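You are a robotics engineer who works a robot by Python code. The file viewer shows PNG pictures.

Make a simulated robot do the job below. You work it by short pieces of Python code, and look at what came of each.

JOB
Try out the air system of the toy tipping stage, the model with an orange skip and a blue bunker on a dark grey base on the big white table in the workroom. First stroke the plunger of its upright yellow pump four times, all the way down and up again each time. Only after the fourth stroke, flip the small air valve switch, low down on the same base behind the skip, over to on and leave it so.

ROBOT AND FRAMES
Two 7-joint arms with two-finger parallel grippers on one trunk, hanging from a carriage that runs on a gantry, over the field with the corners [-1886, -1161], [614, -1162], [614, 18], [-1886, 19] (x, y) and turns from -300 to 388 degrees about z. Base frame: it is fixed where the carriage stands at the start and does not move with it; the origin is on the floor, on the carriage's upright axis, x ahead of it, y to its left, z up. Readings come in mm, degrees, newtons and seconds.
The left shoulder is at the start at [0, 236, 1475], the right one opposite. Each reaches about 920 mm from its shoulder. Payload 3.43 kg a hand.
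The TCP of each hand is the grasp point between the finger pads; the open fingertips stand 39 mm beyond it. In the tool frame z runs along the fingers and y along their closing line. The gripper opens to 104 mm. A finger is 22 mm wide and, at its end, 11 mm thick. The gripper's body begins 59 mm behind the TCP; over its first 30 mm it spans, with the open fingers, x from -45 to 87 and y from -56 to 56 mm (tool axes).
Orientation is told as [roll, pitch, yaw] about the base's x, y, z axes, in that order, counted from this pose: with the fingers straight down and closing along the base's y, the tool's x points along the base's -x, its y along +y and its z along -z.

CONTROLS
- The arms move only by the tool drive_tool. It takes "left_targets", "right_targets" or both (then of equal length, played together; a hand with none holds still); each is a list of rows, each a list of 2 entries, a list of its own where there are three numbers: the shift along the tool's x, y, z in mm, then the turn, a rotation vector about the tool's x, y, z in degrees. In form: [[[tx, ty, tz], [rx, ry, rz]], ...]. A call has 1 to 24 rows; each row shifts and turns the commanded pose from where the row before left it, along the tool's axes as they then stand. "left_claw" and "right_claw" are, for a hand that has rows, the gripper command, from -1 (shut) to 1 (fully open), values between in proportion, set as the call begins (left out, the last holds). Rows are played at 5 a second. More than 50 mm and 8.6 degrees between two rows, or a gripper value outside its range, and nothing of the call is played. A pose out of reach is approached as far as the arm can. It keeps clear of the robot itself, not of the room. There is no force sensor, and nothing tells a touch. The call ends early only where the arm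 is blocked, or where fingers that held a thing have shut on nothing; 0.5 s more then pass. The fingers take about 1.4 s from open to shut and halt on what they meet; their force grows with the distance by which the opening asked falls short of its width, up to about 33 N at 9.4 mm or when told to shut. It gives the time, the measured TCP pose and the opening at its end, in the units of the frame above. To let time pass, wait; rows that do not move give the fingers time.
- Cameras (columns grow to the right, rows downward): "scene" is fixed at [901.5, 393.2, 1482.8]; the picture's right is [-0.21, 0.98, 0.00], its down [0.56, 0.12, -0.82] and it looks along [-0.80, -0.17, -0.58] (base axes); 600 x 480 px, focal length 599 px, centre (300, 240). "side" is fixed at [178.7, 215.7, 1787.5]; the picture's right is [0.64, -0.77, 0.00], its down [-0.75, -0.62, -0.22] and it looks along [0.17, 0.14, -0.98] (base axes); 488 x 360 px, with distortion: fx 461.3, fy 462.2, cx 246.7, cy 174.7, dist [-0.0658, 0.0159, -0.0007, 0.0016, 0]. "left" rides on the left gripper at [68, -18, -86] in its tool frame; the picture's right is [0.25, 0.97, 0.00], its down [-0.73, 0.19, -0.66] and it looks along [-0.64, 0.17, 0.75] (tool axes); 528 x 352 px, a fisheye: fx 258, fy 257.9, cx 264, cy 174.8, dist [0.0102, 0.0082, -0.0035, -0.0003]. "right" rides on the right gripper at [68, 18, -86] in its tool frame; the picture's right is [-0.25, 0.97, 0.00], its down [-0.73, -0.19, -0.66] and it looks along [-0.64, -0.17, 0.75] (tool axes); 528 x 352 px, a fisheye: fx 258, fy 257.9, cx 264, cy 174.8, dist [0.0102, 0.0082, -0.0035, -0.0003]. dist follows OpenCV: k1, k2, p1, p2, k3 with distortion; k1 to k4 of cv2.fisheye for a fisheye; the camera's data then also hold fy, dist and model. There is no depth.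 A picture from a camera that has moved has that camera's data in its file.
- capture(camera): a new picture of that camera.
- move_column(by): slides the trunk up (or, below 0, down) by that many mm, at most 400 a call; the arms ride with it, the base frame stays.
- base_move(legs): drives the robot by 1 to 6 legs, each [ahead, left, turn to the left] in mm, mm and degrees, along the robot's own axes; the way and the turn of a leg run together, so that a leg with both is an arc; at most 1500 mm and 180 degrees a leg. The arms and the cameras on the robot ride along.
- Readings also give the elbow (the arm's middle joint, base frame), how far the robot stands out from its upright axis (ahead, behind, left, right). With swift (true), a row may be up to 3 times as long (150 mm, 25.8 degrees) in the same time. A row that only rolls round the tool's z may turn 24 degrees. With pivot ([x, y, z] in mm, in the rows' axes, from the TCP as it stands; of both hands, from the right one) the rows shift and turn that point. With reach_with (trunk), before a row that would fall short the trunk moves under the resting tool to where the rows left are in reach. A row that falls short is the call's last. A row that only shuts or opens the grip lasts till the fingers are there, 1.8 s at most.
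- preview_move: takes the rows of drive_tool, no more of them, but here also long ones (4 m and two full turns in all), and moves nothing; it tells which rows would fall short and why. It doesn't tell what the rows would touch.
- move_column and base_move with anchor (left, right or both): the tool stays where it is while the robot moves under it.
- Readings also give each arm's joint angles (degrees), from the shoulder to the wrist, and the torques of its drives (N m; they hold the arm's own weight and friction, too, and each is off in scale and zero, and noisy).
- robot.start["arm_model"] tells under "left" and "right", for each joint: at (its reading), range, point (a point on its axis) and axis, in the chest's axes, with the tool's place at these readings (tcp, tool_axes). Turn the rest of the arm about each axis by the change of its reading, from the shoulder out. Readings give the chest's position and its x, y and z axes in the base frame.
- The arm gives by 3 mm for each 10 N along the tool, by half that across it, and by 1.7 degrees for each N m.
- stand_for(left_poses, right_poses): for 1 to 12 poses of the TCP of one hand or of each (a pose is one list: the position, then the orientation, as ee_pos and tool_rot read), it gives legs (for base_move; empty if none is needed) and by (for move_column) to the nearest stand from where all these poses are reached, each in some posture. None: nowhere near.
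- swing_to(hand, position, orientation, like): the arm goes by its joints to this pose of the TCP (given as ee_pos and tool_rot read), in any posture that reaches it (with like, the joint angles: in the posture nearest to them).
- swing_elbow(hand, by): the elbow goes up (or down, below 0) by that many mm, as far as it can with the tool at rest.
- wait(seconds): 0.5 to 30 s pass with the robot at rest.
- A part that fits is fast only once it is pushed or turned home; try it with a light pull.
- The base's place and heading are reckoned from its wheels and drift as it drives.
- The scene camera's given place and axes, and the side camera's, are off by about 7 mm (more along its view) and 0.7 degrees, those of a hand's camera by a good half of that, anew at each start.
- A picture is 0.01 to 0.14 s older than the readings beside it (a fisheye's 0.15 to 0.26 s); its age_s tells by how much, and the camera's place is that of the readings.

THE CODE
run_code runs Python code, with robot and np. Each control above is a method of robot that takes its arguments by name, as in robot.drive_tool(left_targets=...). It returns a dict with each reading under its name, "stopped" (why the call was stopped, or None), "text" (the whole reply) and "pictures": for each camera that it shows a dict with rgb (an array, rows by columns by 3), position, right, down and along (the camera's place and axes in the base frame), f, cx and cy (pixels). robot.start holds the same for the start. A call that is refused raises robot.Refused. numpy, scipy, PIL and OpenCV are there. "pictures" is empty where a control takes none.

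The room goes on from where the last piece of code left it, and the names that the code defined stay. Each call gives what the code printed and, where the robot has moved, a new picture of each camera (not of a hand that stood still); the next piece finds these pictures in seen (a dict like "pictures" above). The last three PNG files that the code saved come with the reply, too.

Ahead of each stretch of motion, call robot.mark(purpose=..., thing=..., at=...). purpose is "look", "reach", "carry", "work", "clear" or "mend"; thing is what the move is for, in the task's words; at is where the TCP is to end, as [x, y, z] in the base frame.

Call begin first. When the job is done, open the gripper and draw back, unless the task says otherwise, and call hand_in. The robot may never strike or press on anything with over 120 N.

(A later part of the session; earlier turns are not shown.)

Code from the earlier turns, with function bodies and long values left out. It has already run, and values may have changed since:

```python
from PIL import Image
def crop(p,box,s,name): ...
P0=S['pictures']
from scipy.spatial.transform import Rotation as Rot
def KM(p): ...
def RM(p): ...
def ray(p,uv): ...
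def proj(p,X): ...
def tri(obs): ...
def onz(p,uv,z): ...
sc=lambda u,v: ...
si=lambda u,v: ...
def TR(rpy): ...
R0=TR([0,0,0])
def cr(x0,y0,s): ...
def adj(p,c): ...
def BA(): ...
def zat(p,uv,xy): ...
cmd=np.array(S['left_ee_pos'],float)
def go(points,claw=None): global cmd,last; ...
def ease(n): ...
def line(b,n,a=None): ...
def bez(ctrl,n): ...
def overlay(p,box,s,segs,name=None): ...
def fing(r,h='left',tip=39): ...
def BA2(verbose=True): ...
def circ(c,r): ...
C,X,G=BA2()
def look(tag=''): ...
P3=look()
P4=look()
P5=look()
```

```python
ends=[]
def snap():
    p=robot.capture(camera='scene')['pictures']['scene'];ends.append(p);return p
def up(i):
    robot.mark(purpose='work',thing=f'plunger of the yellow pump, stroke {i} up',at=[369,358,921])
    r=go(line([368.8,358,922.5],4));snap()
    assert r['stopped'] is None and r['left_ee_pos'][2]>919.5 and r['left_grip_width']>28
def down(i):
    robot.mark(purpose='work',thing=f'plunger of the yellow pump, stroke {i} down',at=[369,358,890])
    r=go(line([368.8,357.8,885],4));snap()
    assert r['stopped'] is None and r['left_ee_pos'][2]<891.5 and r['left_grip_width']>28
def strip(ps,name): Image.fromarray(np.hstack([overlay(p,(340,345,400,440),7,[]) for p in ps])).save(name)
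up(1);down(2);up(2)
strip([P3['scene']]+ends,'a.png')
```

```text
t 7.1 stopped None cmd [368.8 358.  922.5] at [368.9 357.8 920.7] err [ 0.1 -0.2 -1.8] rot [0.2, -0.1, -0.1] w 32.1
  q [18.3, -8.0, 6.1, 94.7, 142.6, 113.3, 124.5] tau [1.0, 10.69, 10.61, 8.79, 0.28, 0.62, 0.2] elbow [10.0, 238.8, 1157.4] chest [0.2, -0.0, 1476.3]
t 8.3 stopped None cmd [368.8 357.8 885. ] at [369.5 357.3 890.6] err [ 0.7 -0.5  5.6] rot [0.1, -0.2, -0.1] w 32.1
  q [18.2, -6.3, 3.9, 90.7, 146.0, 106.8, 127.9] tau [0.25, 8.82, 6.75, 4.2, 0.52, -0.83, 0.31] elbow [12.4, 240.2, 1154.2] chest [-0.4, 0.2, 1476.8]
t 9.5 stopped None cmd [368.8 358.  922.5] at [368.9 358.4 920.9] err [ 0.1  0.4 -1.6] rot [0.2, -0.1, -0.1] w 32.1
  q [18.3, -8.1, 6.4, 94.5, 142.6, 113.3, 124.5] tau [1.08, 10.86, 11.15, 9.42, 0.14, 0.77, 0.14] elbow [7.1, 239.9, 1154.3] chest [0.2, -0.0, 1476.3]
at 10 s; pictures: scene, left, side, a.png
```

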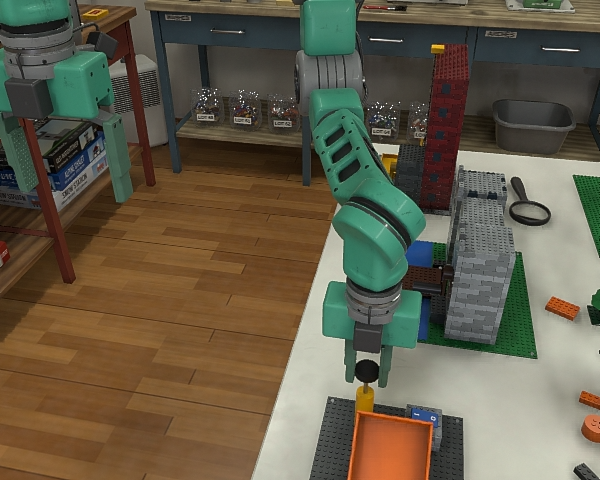

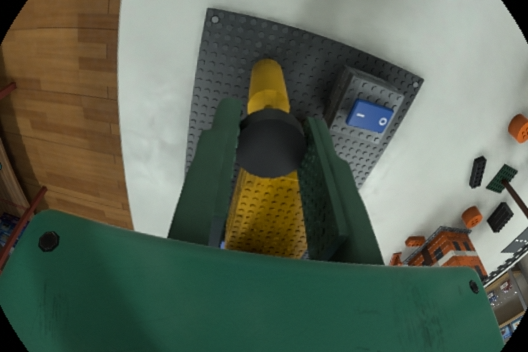

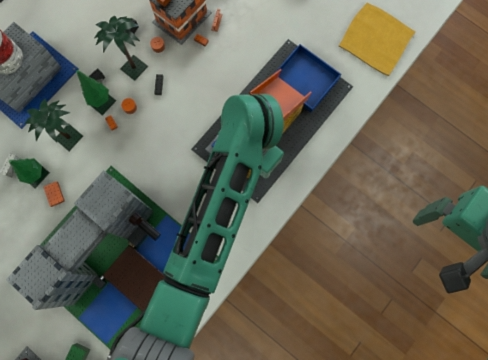

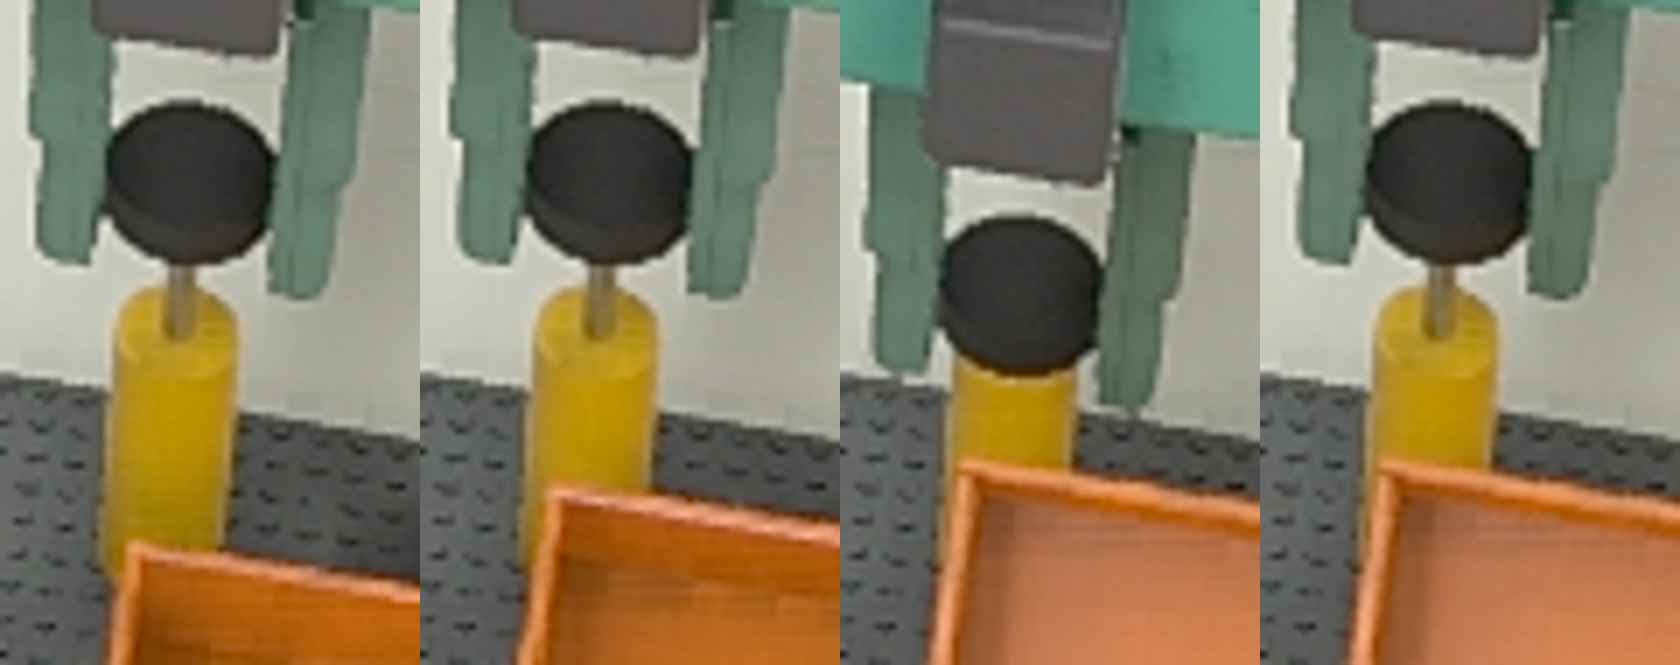

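```python
down(3);up(3);down(4);up(4)
strip(ends[-4:],'a.png')
```

```text
t 10.6 stopped None cmd [368.8 357.8 885. ] at [368.3 358.3 891.5] err [-0.5  0.5  6.5] rot [0.1, -0.2, -0.1] w 32.1
  q [18.1, -6.5, 4.2, 90.5, 146.0, 106.7, 128.0] tau [0.38, 8.98, 6.81, 4.52, 0.48, -0.99, 0.34] elbow [11.0, 239.5, 1154.3] chest [-0.5, 0.4, 1476.8]
Traceback (most recent call last):
  File "code16", line 2, in <module>
    down(3);up(3);down(4);up(4)
    ~~~~^^^
  File "code15", line 12, in down
    assert r['stopped'] is None and r['left_ee_pos'][2]<891.5 and r['left_grip_width']>28
           ^^^^^^^^^^^^^^^^^^^^^^^^^^^^^^^^^^^^^^^^^^^^^^^^^^^^^^^^^^^^^^^^^^^^^^^^^^^^^^
AssertionError
at 11 s; pictures: scene, left, side
```

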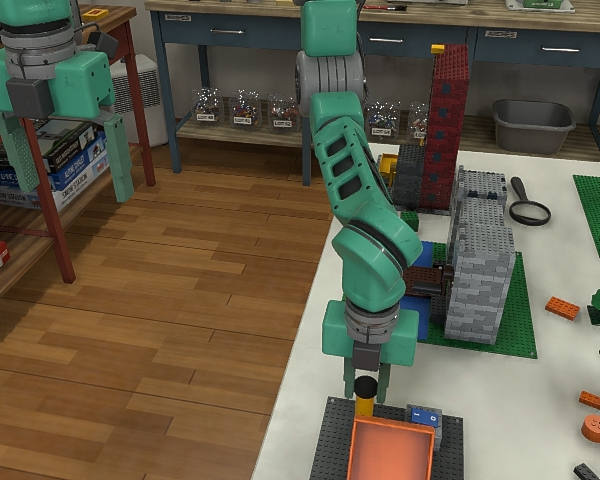

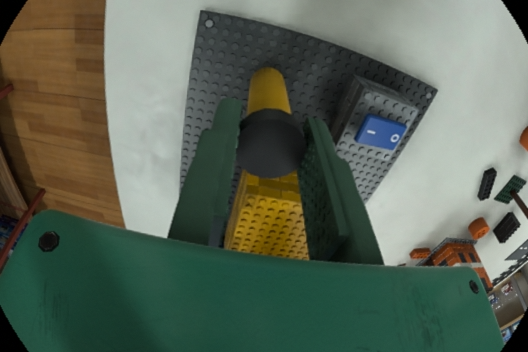

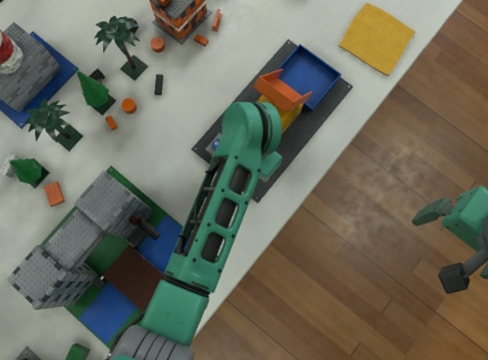

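```python
def capc(p):
    g=p['rgb'][372:402,352:381].astype(float).max(2)
    w=np.clip((85-g)/30,0,1);yy,xx=np.mgrid[372:402,352:381]
    return round((w*xx).sum()/w.sum(),2),round((w*yy).sum()/w.sum(),2)
L=[P4['scene'],P5['scene'],ends[1],ends[3]]
print([capc(p) for p in L]);strip(L,'a.png')
```

```text
[(np.float64(365.56), np.float64(386.64)), (np.float64(365.63), np.float64(387.18)), (np.float64(366.11), np.float64(386.92)), (np.float64(366.1), np.float64(386.84))]
at 11 s; pictures: a.png
```

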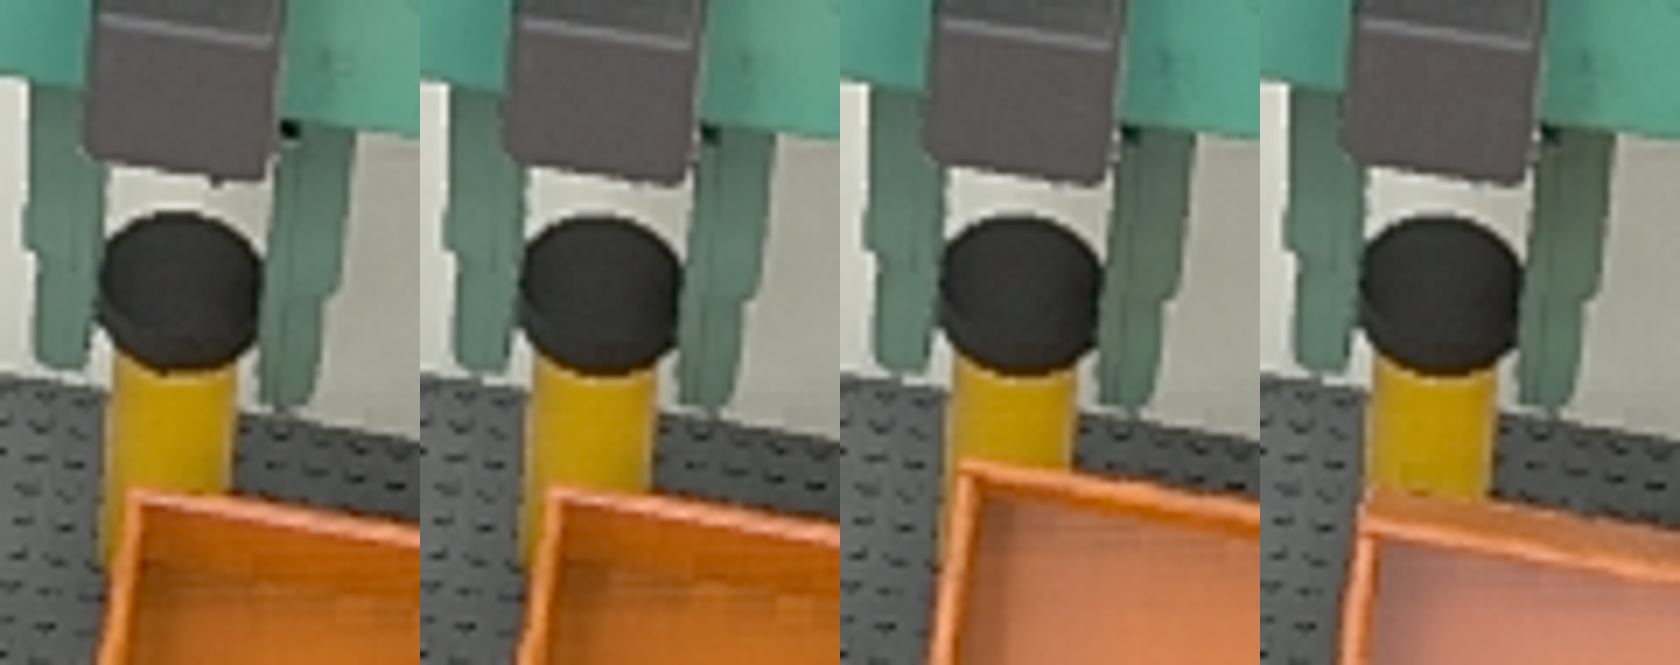

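```python
up(3)
robot.mark(purpose='work',thing='plunger of the yellow pump, stroke 4 down',at=[369,358,890])
r=go(line([368.8,357.8,885],4));snap()
assert r['stopped'] is None and r['left_ee_pos'][2]<892
up(4)
strip(ends[-4:],'a.png')
```

```text
t 11.8 stopped None cmd [368.8 358.  922.5] at [368.2 358.  920.9] err [-0.6  0.  -1.6] rot [0.1, -0.1, -0.1] w 32.1
  q [18.3, -8.3, 6.7, 94.3, 142.6, 113.3, 124.5] tau [1.1, 11.22, 11.5, 9.81, 0.2, 0.68, 0.17] elbow [9.0, 237.7, 1156.5] chest [0.2, -0.1, 1476.3]
t 12.8 stopped None cmd [368.8 357.8 885. ] at [369.  357.  890.2] err [ 0.2 -0.8  5.2] rot [0.1, -0.2, 0.0] w 32.1
  q [18.2, -6.6, 4.5, 90.3, 146.0, 106.7, 128.0] tau [-0.12, 8.26, 7.35, 5.39, 0.25, -0.88, 0.36] elbow [12.1, 240.3, 1155.0] chest [-0.5, 0.4, 1476.8]
t 14.0 stopped None cmd [368.8 358.  922.5] at [368.8 358.2 920.5] err [ 0.   0.2 -2. ] rot [0.1, -0.1, -0.1] w 32.1
  q [18.3, -8.4, 7.1, 94.0, 142.7, 113.3, 124.6] tau [0.42, 11.35, 12.26, 10.66, 0.18, 0.03, 0.36] elbow [9.9, 240.4, 1156.8] chest [-0.1, -0.1, 1476.3]
at 14 s; pictures: scene, left, side, a.png
```

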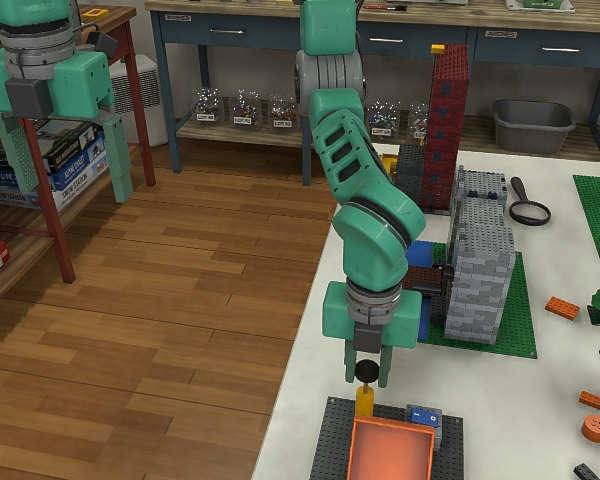

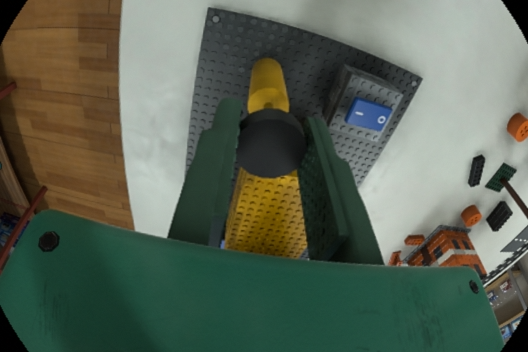

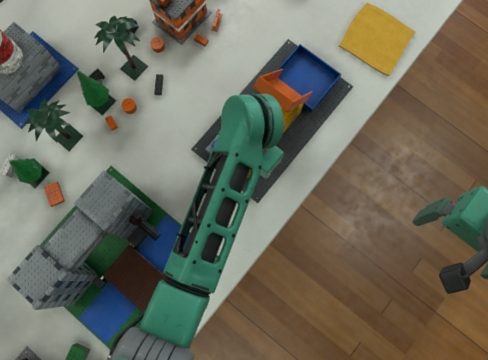

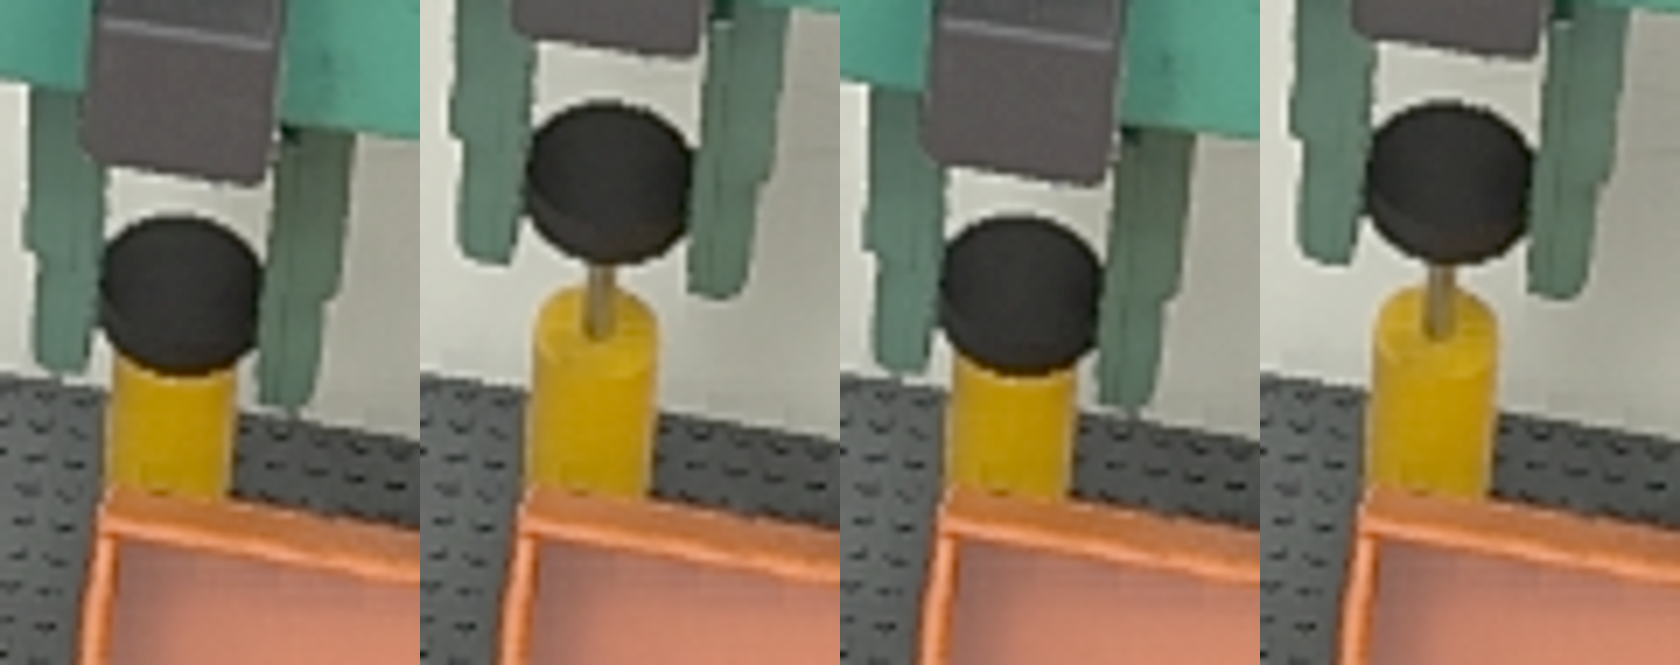

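```python
robot.mark(purpose='clear',thing='plunger of the yellow pump',at=[369,364,959])
r=go([cmd.copy()],claw=-0.08)
assert r['left_grip_width']>40
r=go([[368.8,358,933],[368.8,358.5,949],[368.8,364,959]])
assert r['stopped'] is None
robot.mark(purpose='reach',thing='air valve switch',at=[369,421,884])
r6=go(bez([[368.8,415,968],[368.8,421,955],[368.8,421,884]],7),claw=-1)
P6={k:robot.capture(camera=k)['pictures'][k] for k in('left','scene')}
rk=[np.array([X[n] for n in('rkI_b','rkI_f','rkO_f','rkO_b','rkI_b')])]
segs=fing(last,tip=29)+[circ(X['cap'],16)]+rk
overlay(adj(P6['left'],C['left']),(60,20,400,260),4,segs,'a.png')
overlay(adj(P6['scene'],C['scene']),(340,315,490,450),7,segs,'b.png')
```

```text
t 14.7 stopped None cmd [368.8 358.  922.5] at [369.9 358.8 923.7] err [1.1 0.8 1.2] rot [0.2, -0.1, -0.1] w 47.4
  q [18.2, -8.3, 7.2, 94.1, 142.5, 113.6, 124.4] tau [1.01, 10.17, 9.99, 8.38, 0.08, 0.19, 0.27] elbow [9.8, 239.9, 1155.4] chest [-0.0, -0.0, 1476.6]
t 15.7 stopped None cmd [368.8 364.  959. ] at [368.7 362.8 960.2] err [-0.1 -1.2  1.2] rot [0.1, -0.1, 0.0] w 47.4
  q [19.0, -9.8, 10.4, 97.7, 138.1, 121.5, 119.3] tau [1.47, 9.47, 10.49, 8.78, 0.0, 0.24, 0.24] elbow [11.5, 239.7, 1159.0] chest [-0.0, -0.0, 1476.5]
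t 17.5 stopped None cmd [368.8 421.  884. ] at [370.3 421.6 883.4] err [ 1.5  0.6 -0.6] rot [-0.1, 0.0, 0.0] w 0.0
  q [26.6, -2.0, 4.6, 84.3, 146.8, 105.3, 120.2] tau [0.95, 11.07, 10.69, 8.5, 0.18, 0.06, 0.33] elbow [36.8, 253.5, 1155.1] chest [-0.0, -0.0, 1476.6]
at 18 s; pictures: scene, left, side, a.png, b.png
```

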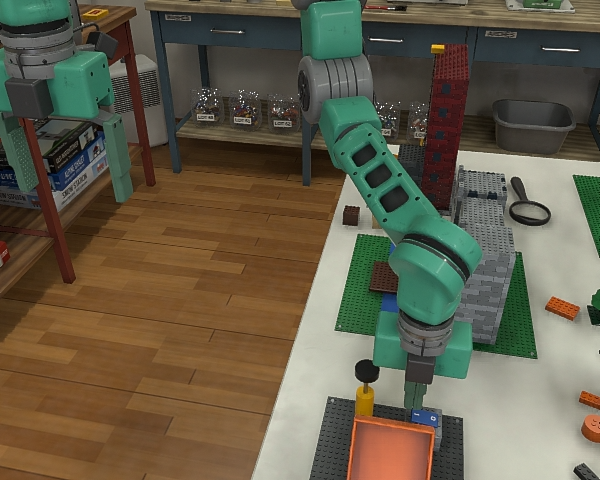

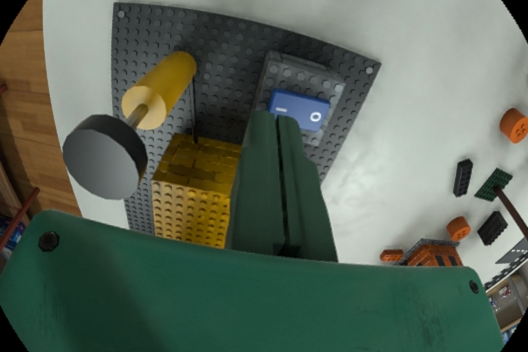

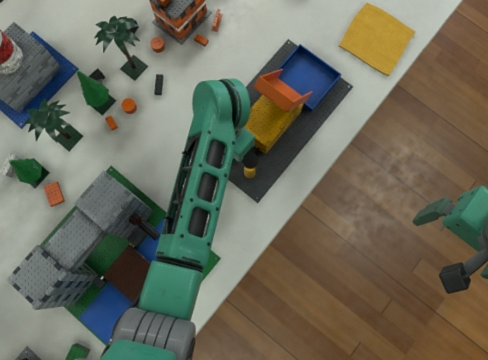

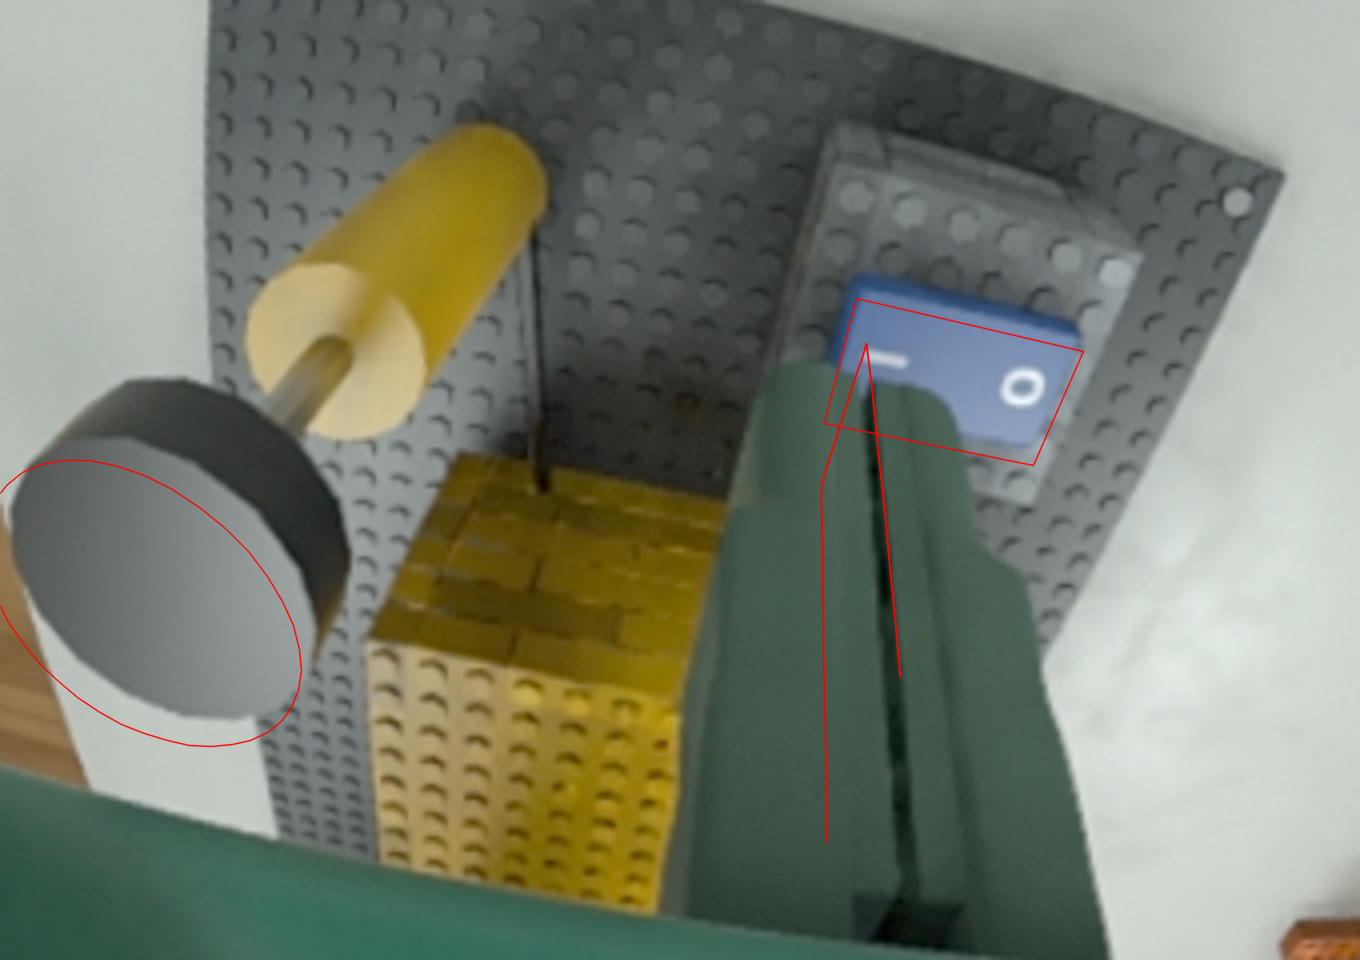

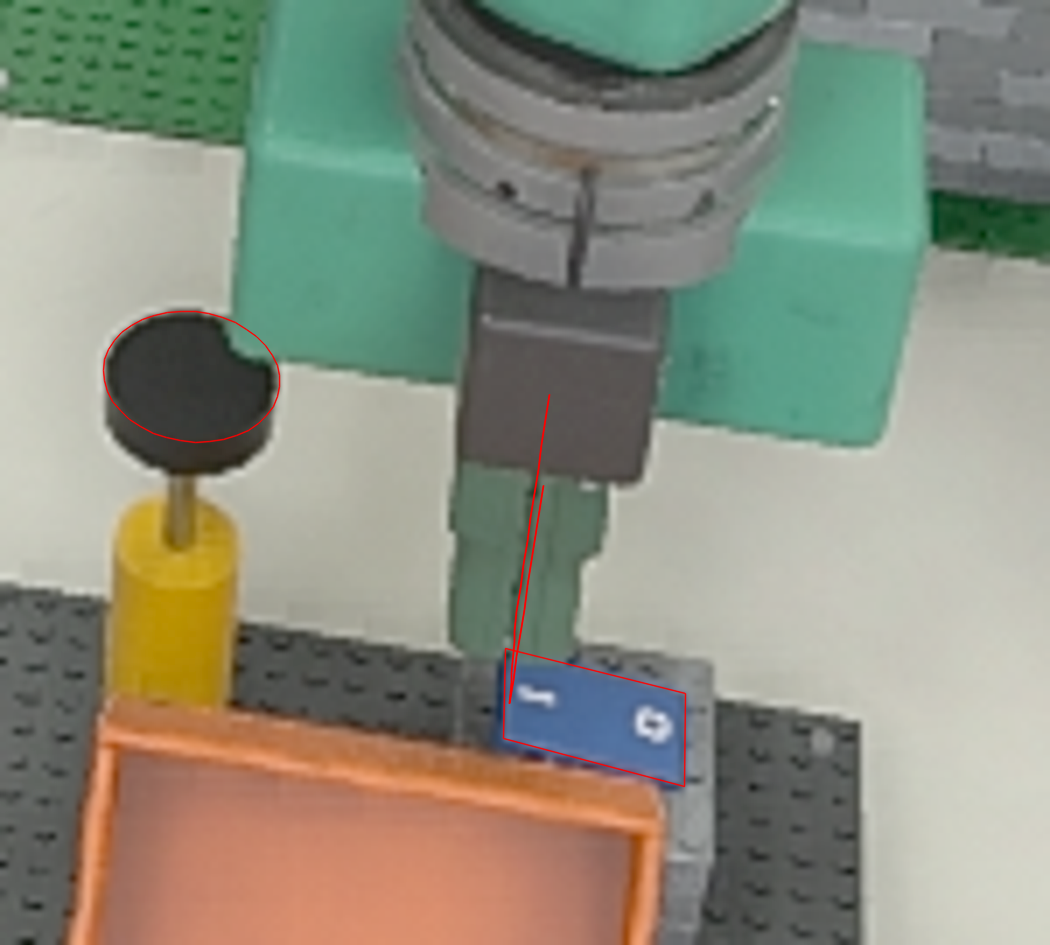

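```python
Rc=R0.copy()
def rows_for(pts_):
    rows=[];p=cmd.copy();R=Rc.copy()
    for w,roll in pts_:
        w=np.array(w,float);R2=TR([roll,0,0])
        rows.append([[float(a) for a in R.T@(w-p)],[float(a) for a in Rot.from_matrix(R.T@R2).as_rotvec(degrees=True)]]);p=w;R=R2
    return rows,p,R
def gor(pts_,claw=None):
    global cmd,Rc,last
    rows,p,R=rows_for(pts_);kw={'left_targets':rows}
    if claw is not None: kw['left_claw']=claw
    last=robot.drive_tool(**kw);cmd=p;Rc=R;e=np.array(last['left_ee_pos'])
    print('t',last['time'],last['stopped'],'cmd',cmd,'at',e,'err',e-cmd,'rot',last['left_tool_rot'],'w',last['left_grip_width'],'tau',last['left_joint torques']);return last
path=[([368.3,421.2,877],-6),([368.3,421.2,869],-12),([368.3,421.2,863],-12),([368.3,421.2,858.5],-12),([368.3,421.2,855],-12)]
pv=robot.preview_move(left_targets=rows_for(path)[0])['text'];print(pv)
assert 'every row is in reach' in pv
robot.mark(purpose='work',thing='air valve switch, press to on',at=[369,421,858])
r7=gor(path)
P7={k:robot.capture(camera=k)['pictures'][k] for k in('left','scene')}
overlay(P7['left'],(220,40,380,170),7,[],'a.png')
overlay(adj(P7['scene'],C['scene']),(340,315,490,450),7,rk,'b.png')
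```

```text
every row is in reach
t 18.8 None cmd [368.3 421.2 855. ] at [368.6 420.6 859.9] err [ 0.3 -0.6  4.9] rot [-12.0, -0.1, 0.2] w 0.0 tau [1.09, 11.05, 8.02, 5.51, -0.16, -0.83, 0.3]
at 20 s; pictures: scene, left, side, a.png, b.png
```

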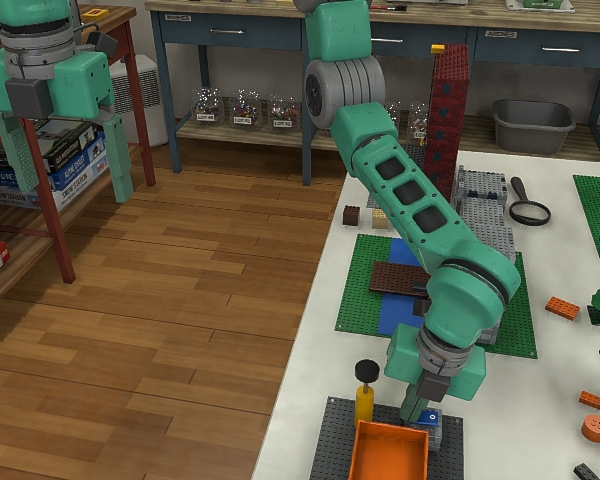

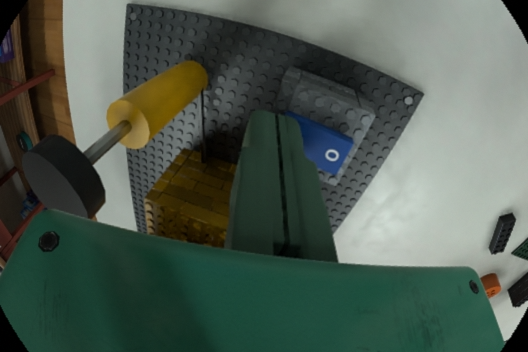

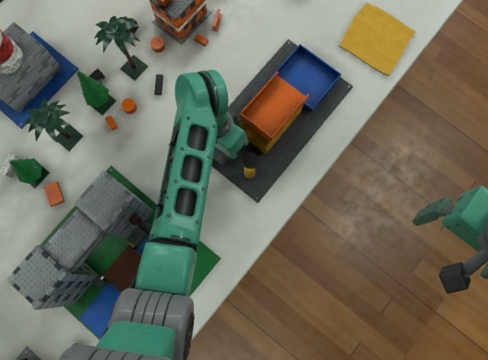

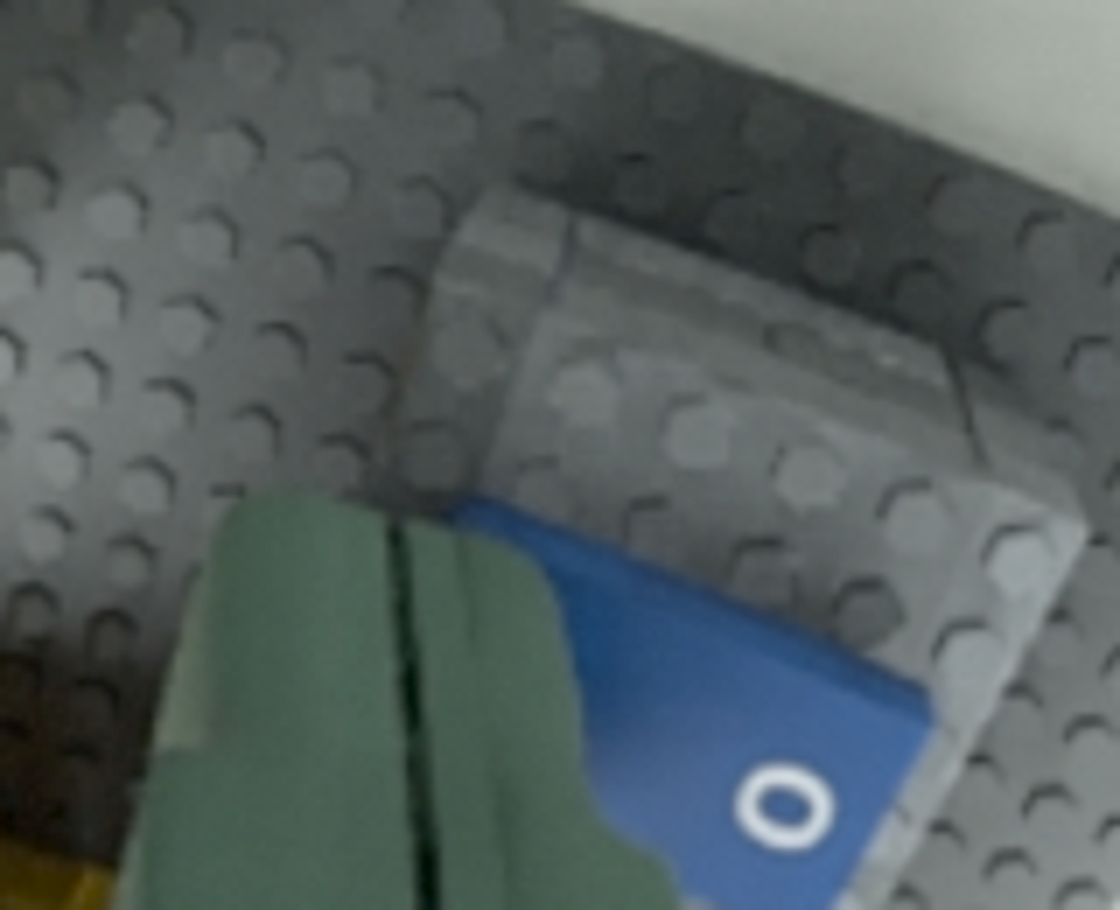

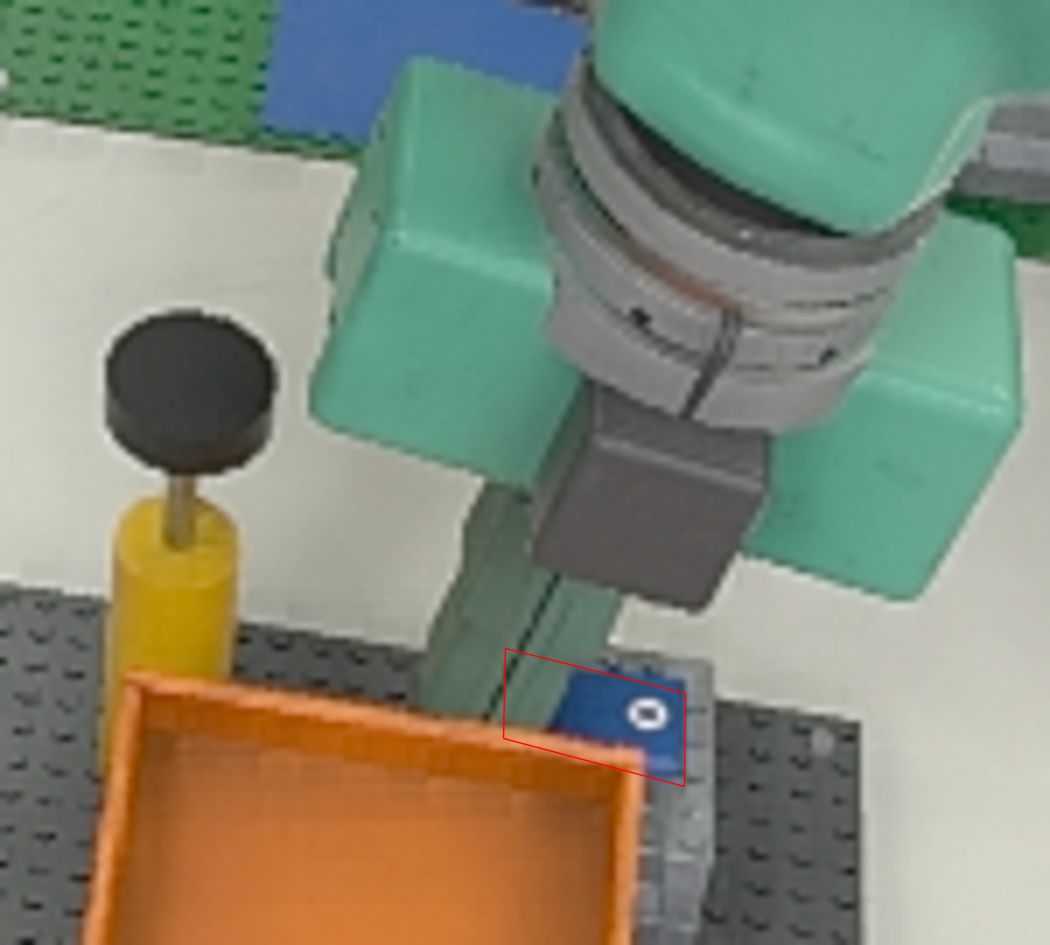

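```python
robot.mark(purpose='clear',thing='air valve switch',at=[362,445,1070])
r=gor([([368.3,423,872],-12),([368,430,905],-11)])
assert r['stopped'] is None
r=gor([([367,437,940],-8),([365,442,982],-5),([363,444,1022],-2.5),([362,445,1053],-0.8),([362,445,1070],0)],claw=1)
```

```text
t 21.2 None cmd [368. 430. 905.] at [367.4 429.7 904.4] err [-0.6 -0.3 -0.6] rot [-10.9, -0.2, 0.1] w 0.0 tau [1.43, 12.9, 11.12, 8.13, 0.21, 0.44, 0.25]
t 22.9 None cmd [ 362.  445. 1070.] at [ 361.7  445.6 1069.9] err [-0.3  0.6 -0.1] rot [-0.2, 0.1, 0.2] w 98.5 tau [0.78, 11.23, 11.53, 8.5, 0.23, 0.06, 0.34]
at 23 s; pictures: scene, left, side
```

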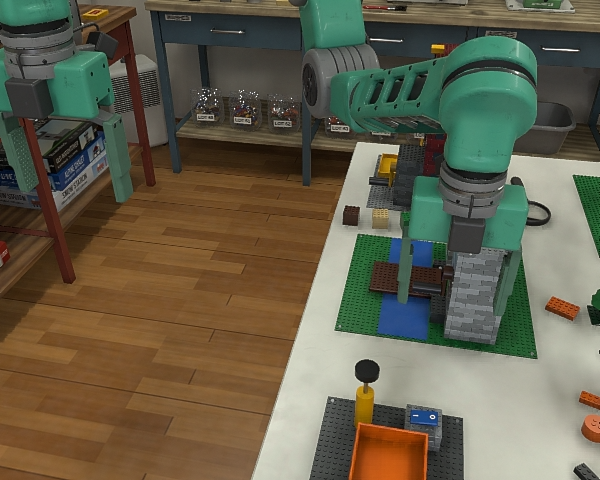

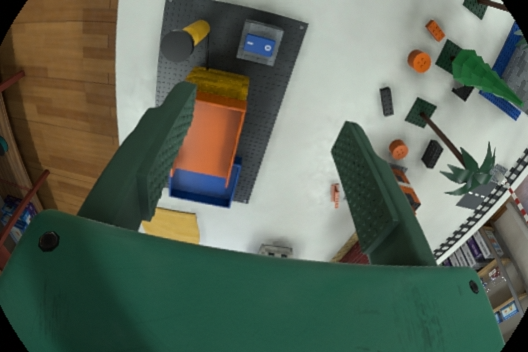

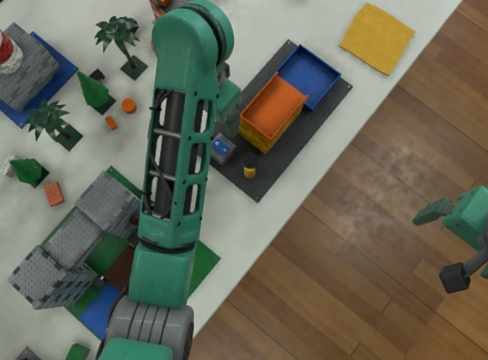

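```python
pe=robot.capture(camera='scene')['pictures']['scene']
Image.fromarray(np.hstack([overlay(p,(345,352,450,445),8,[]) for p in (P0['scene'],pe)])).save('a.png')
```

```text
at 23 s; pictures: a.png
```

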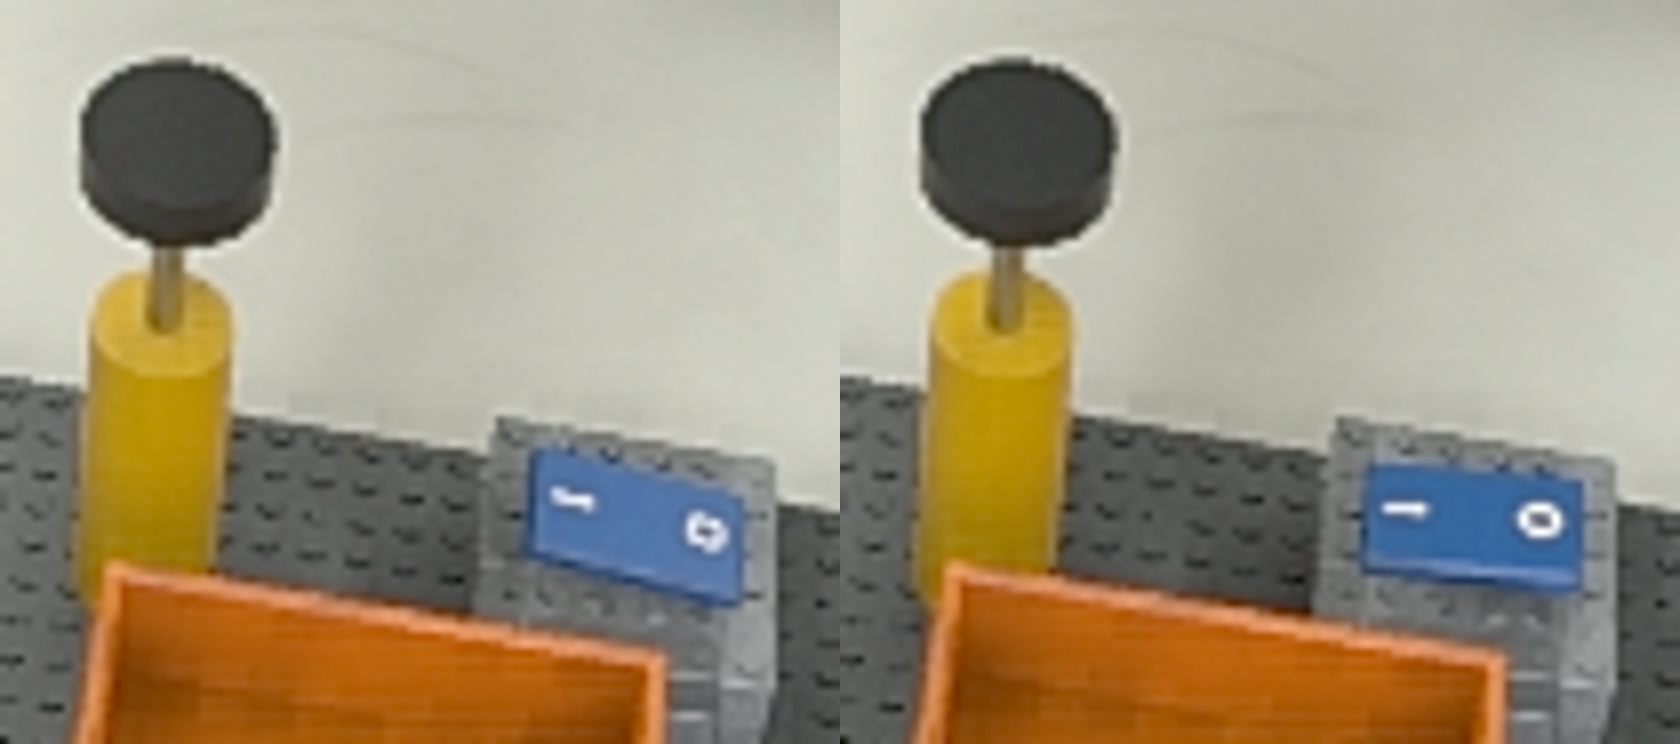

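Request:
hand_in()

```text
Handed in.
```

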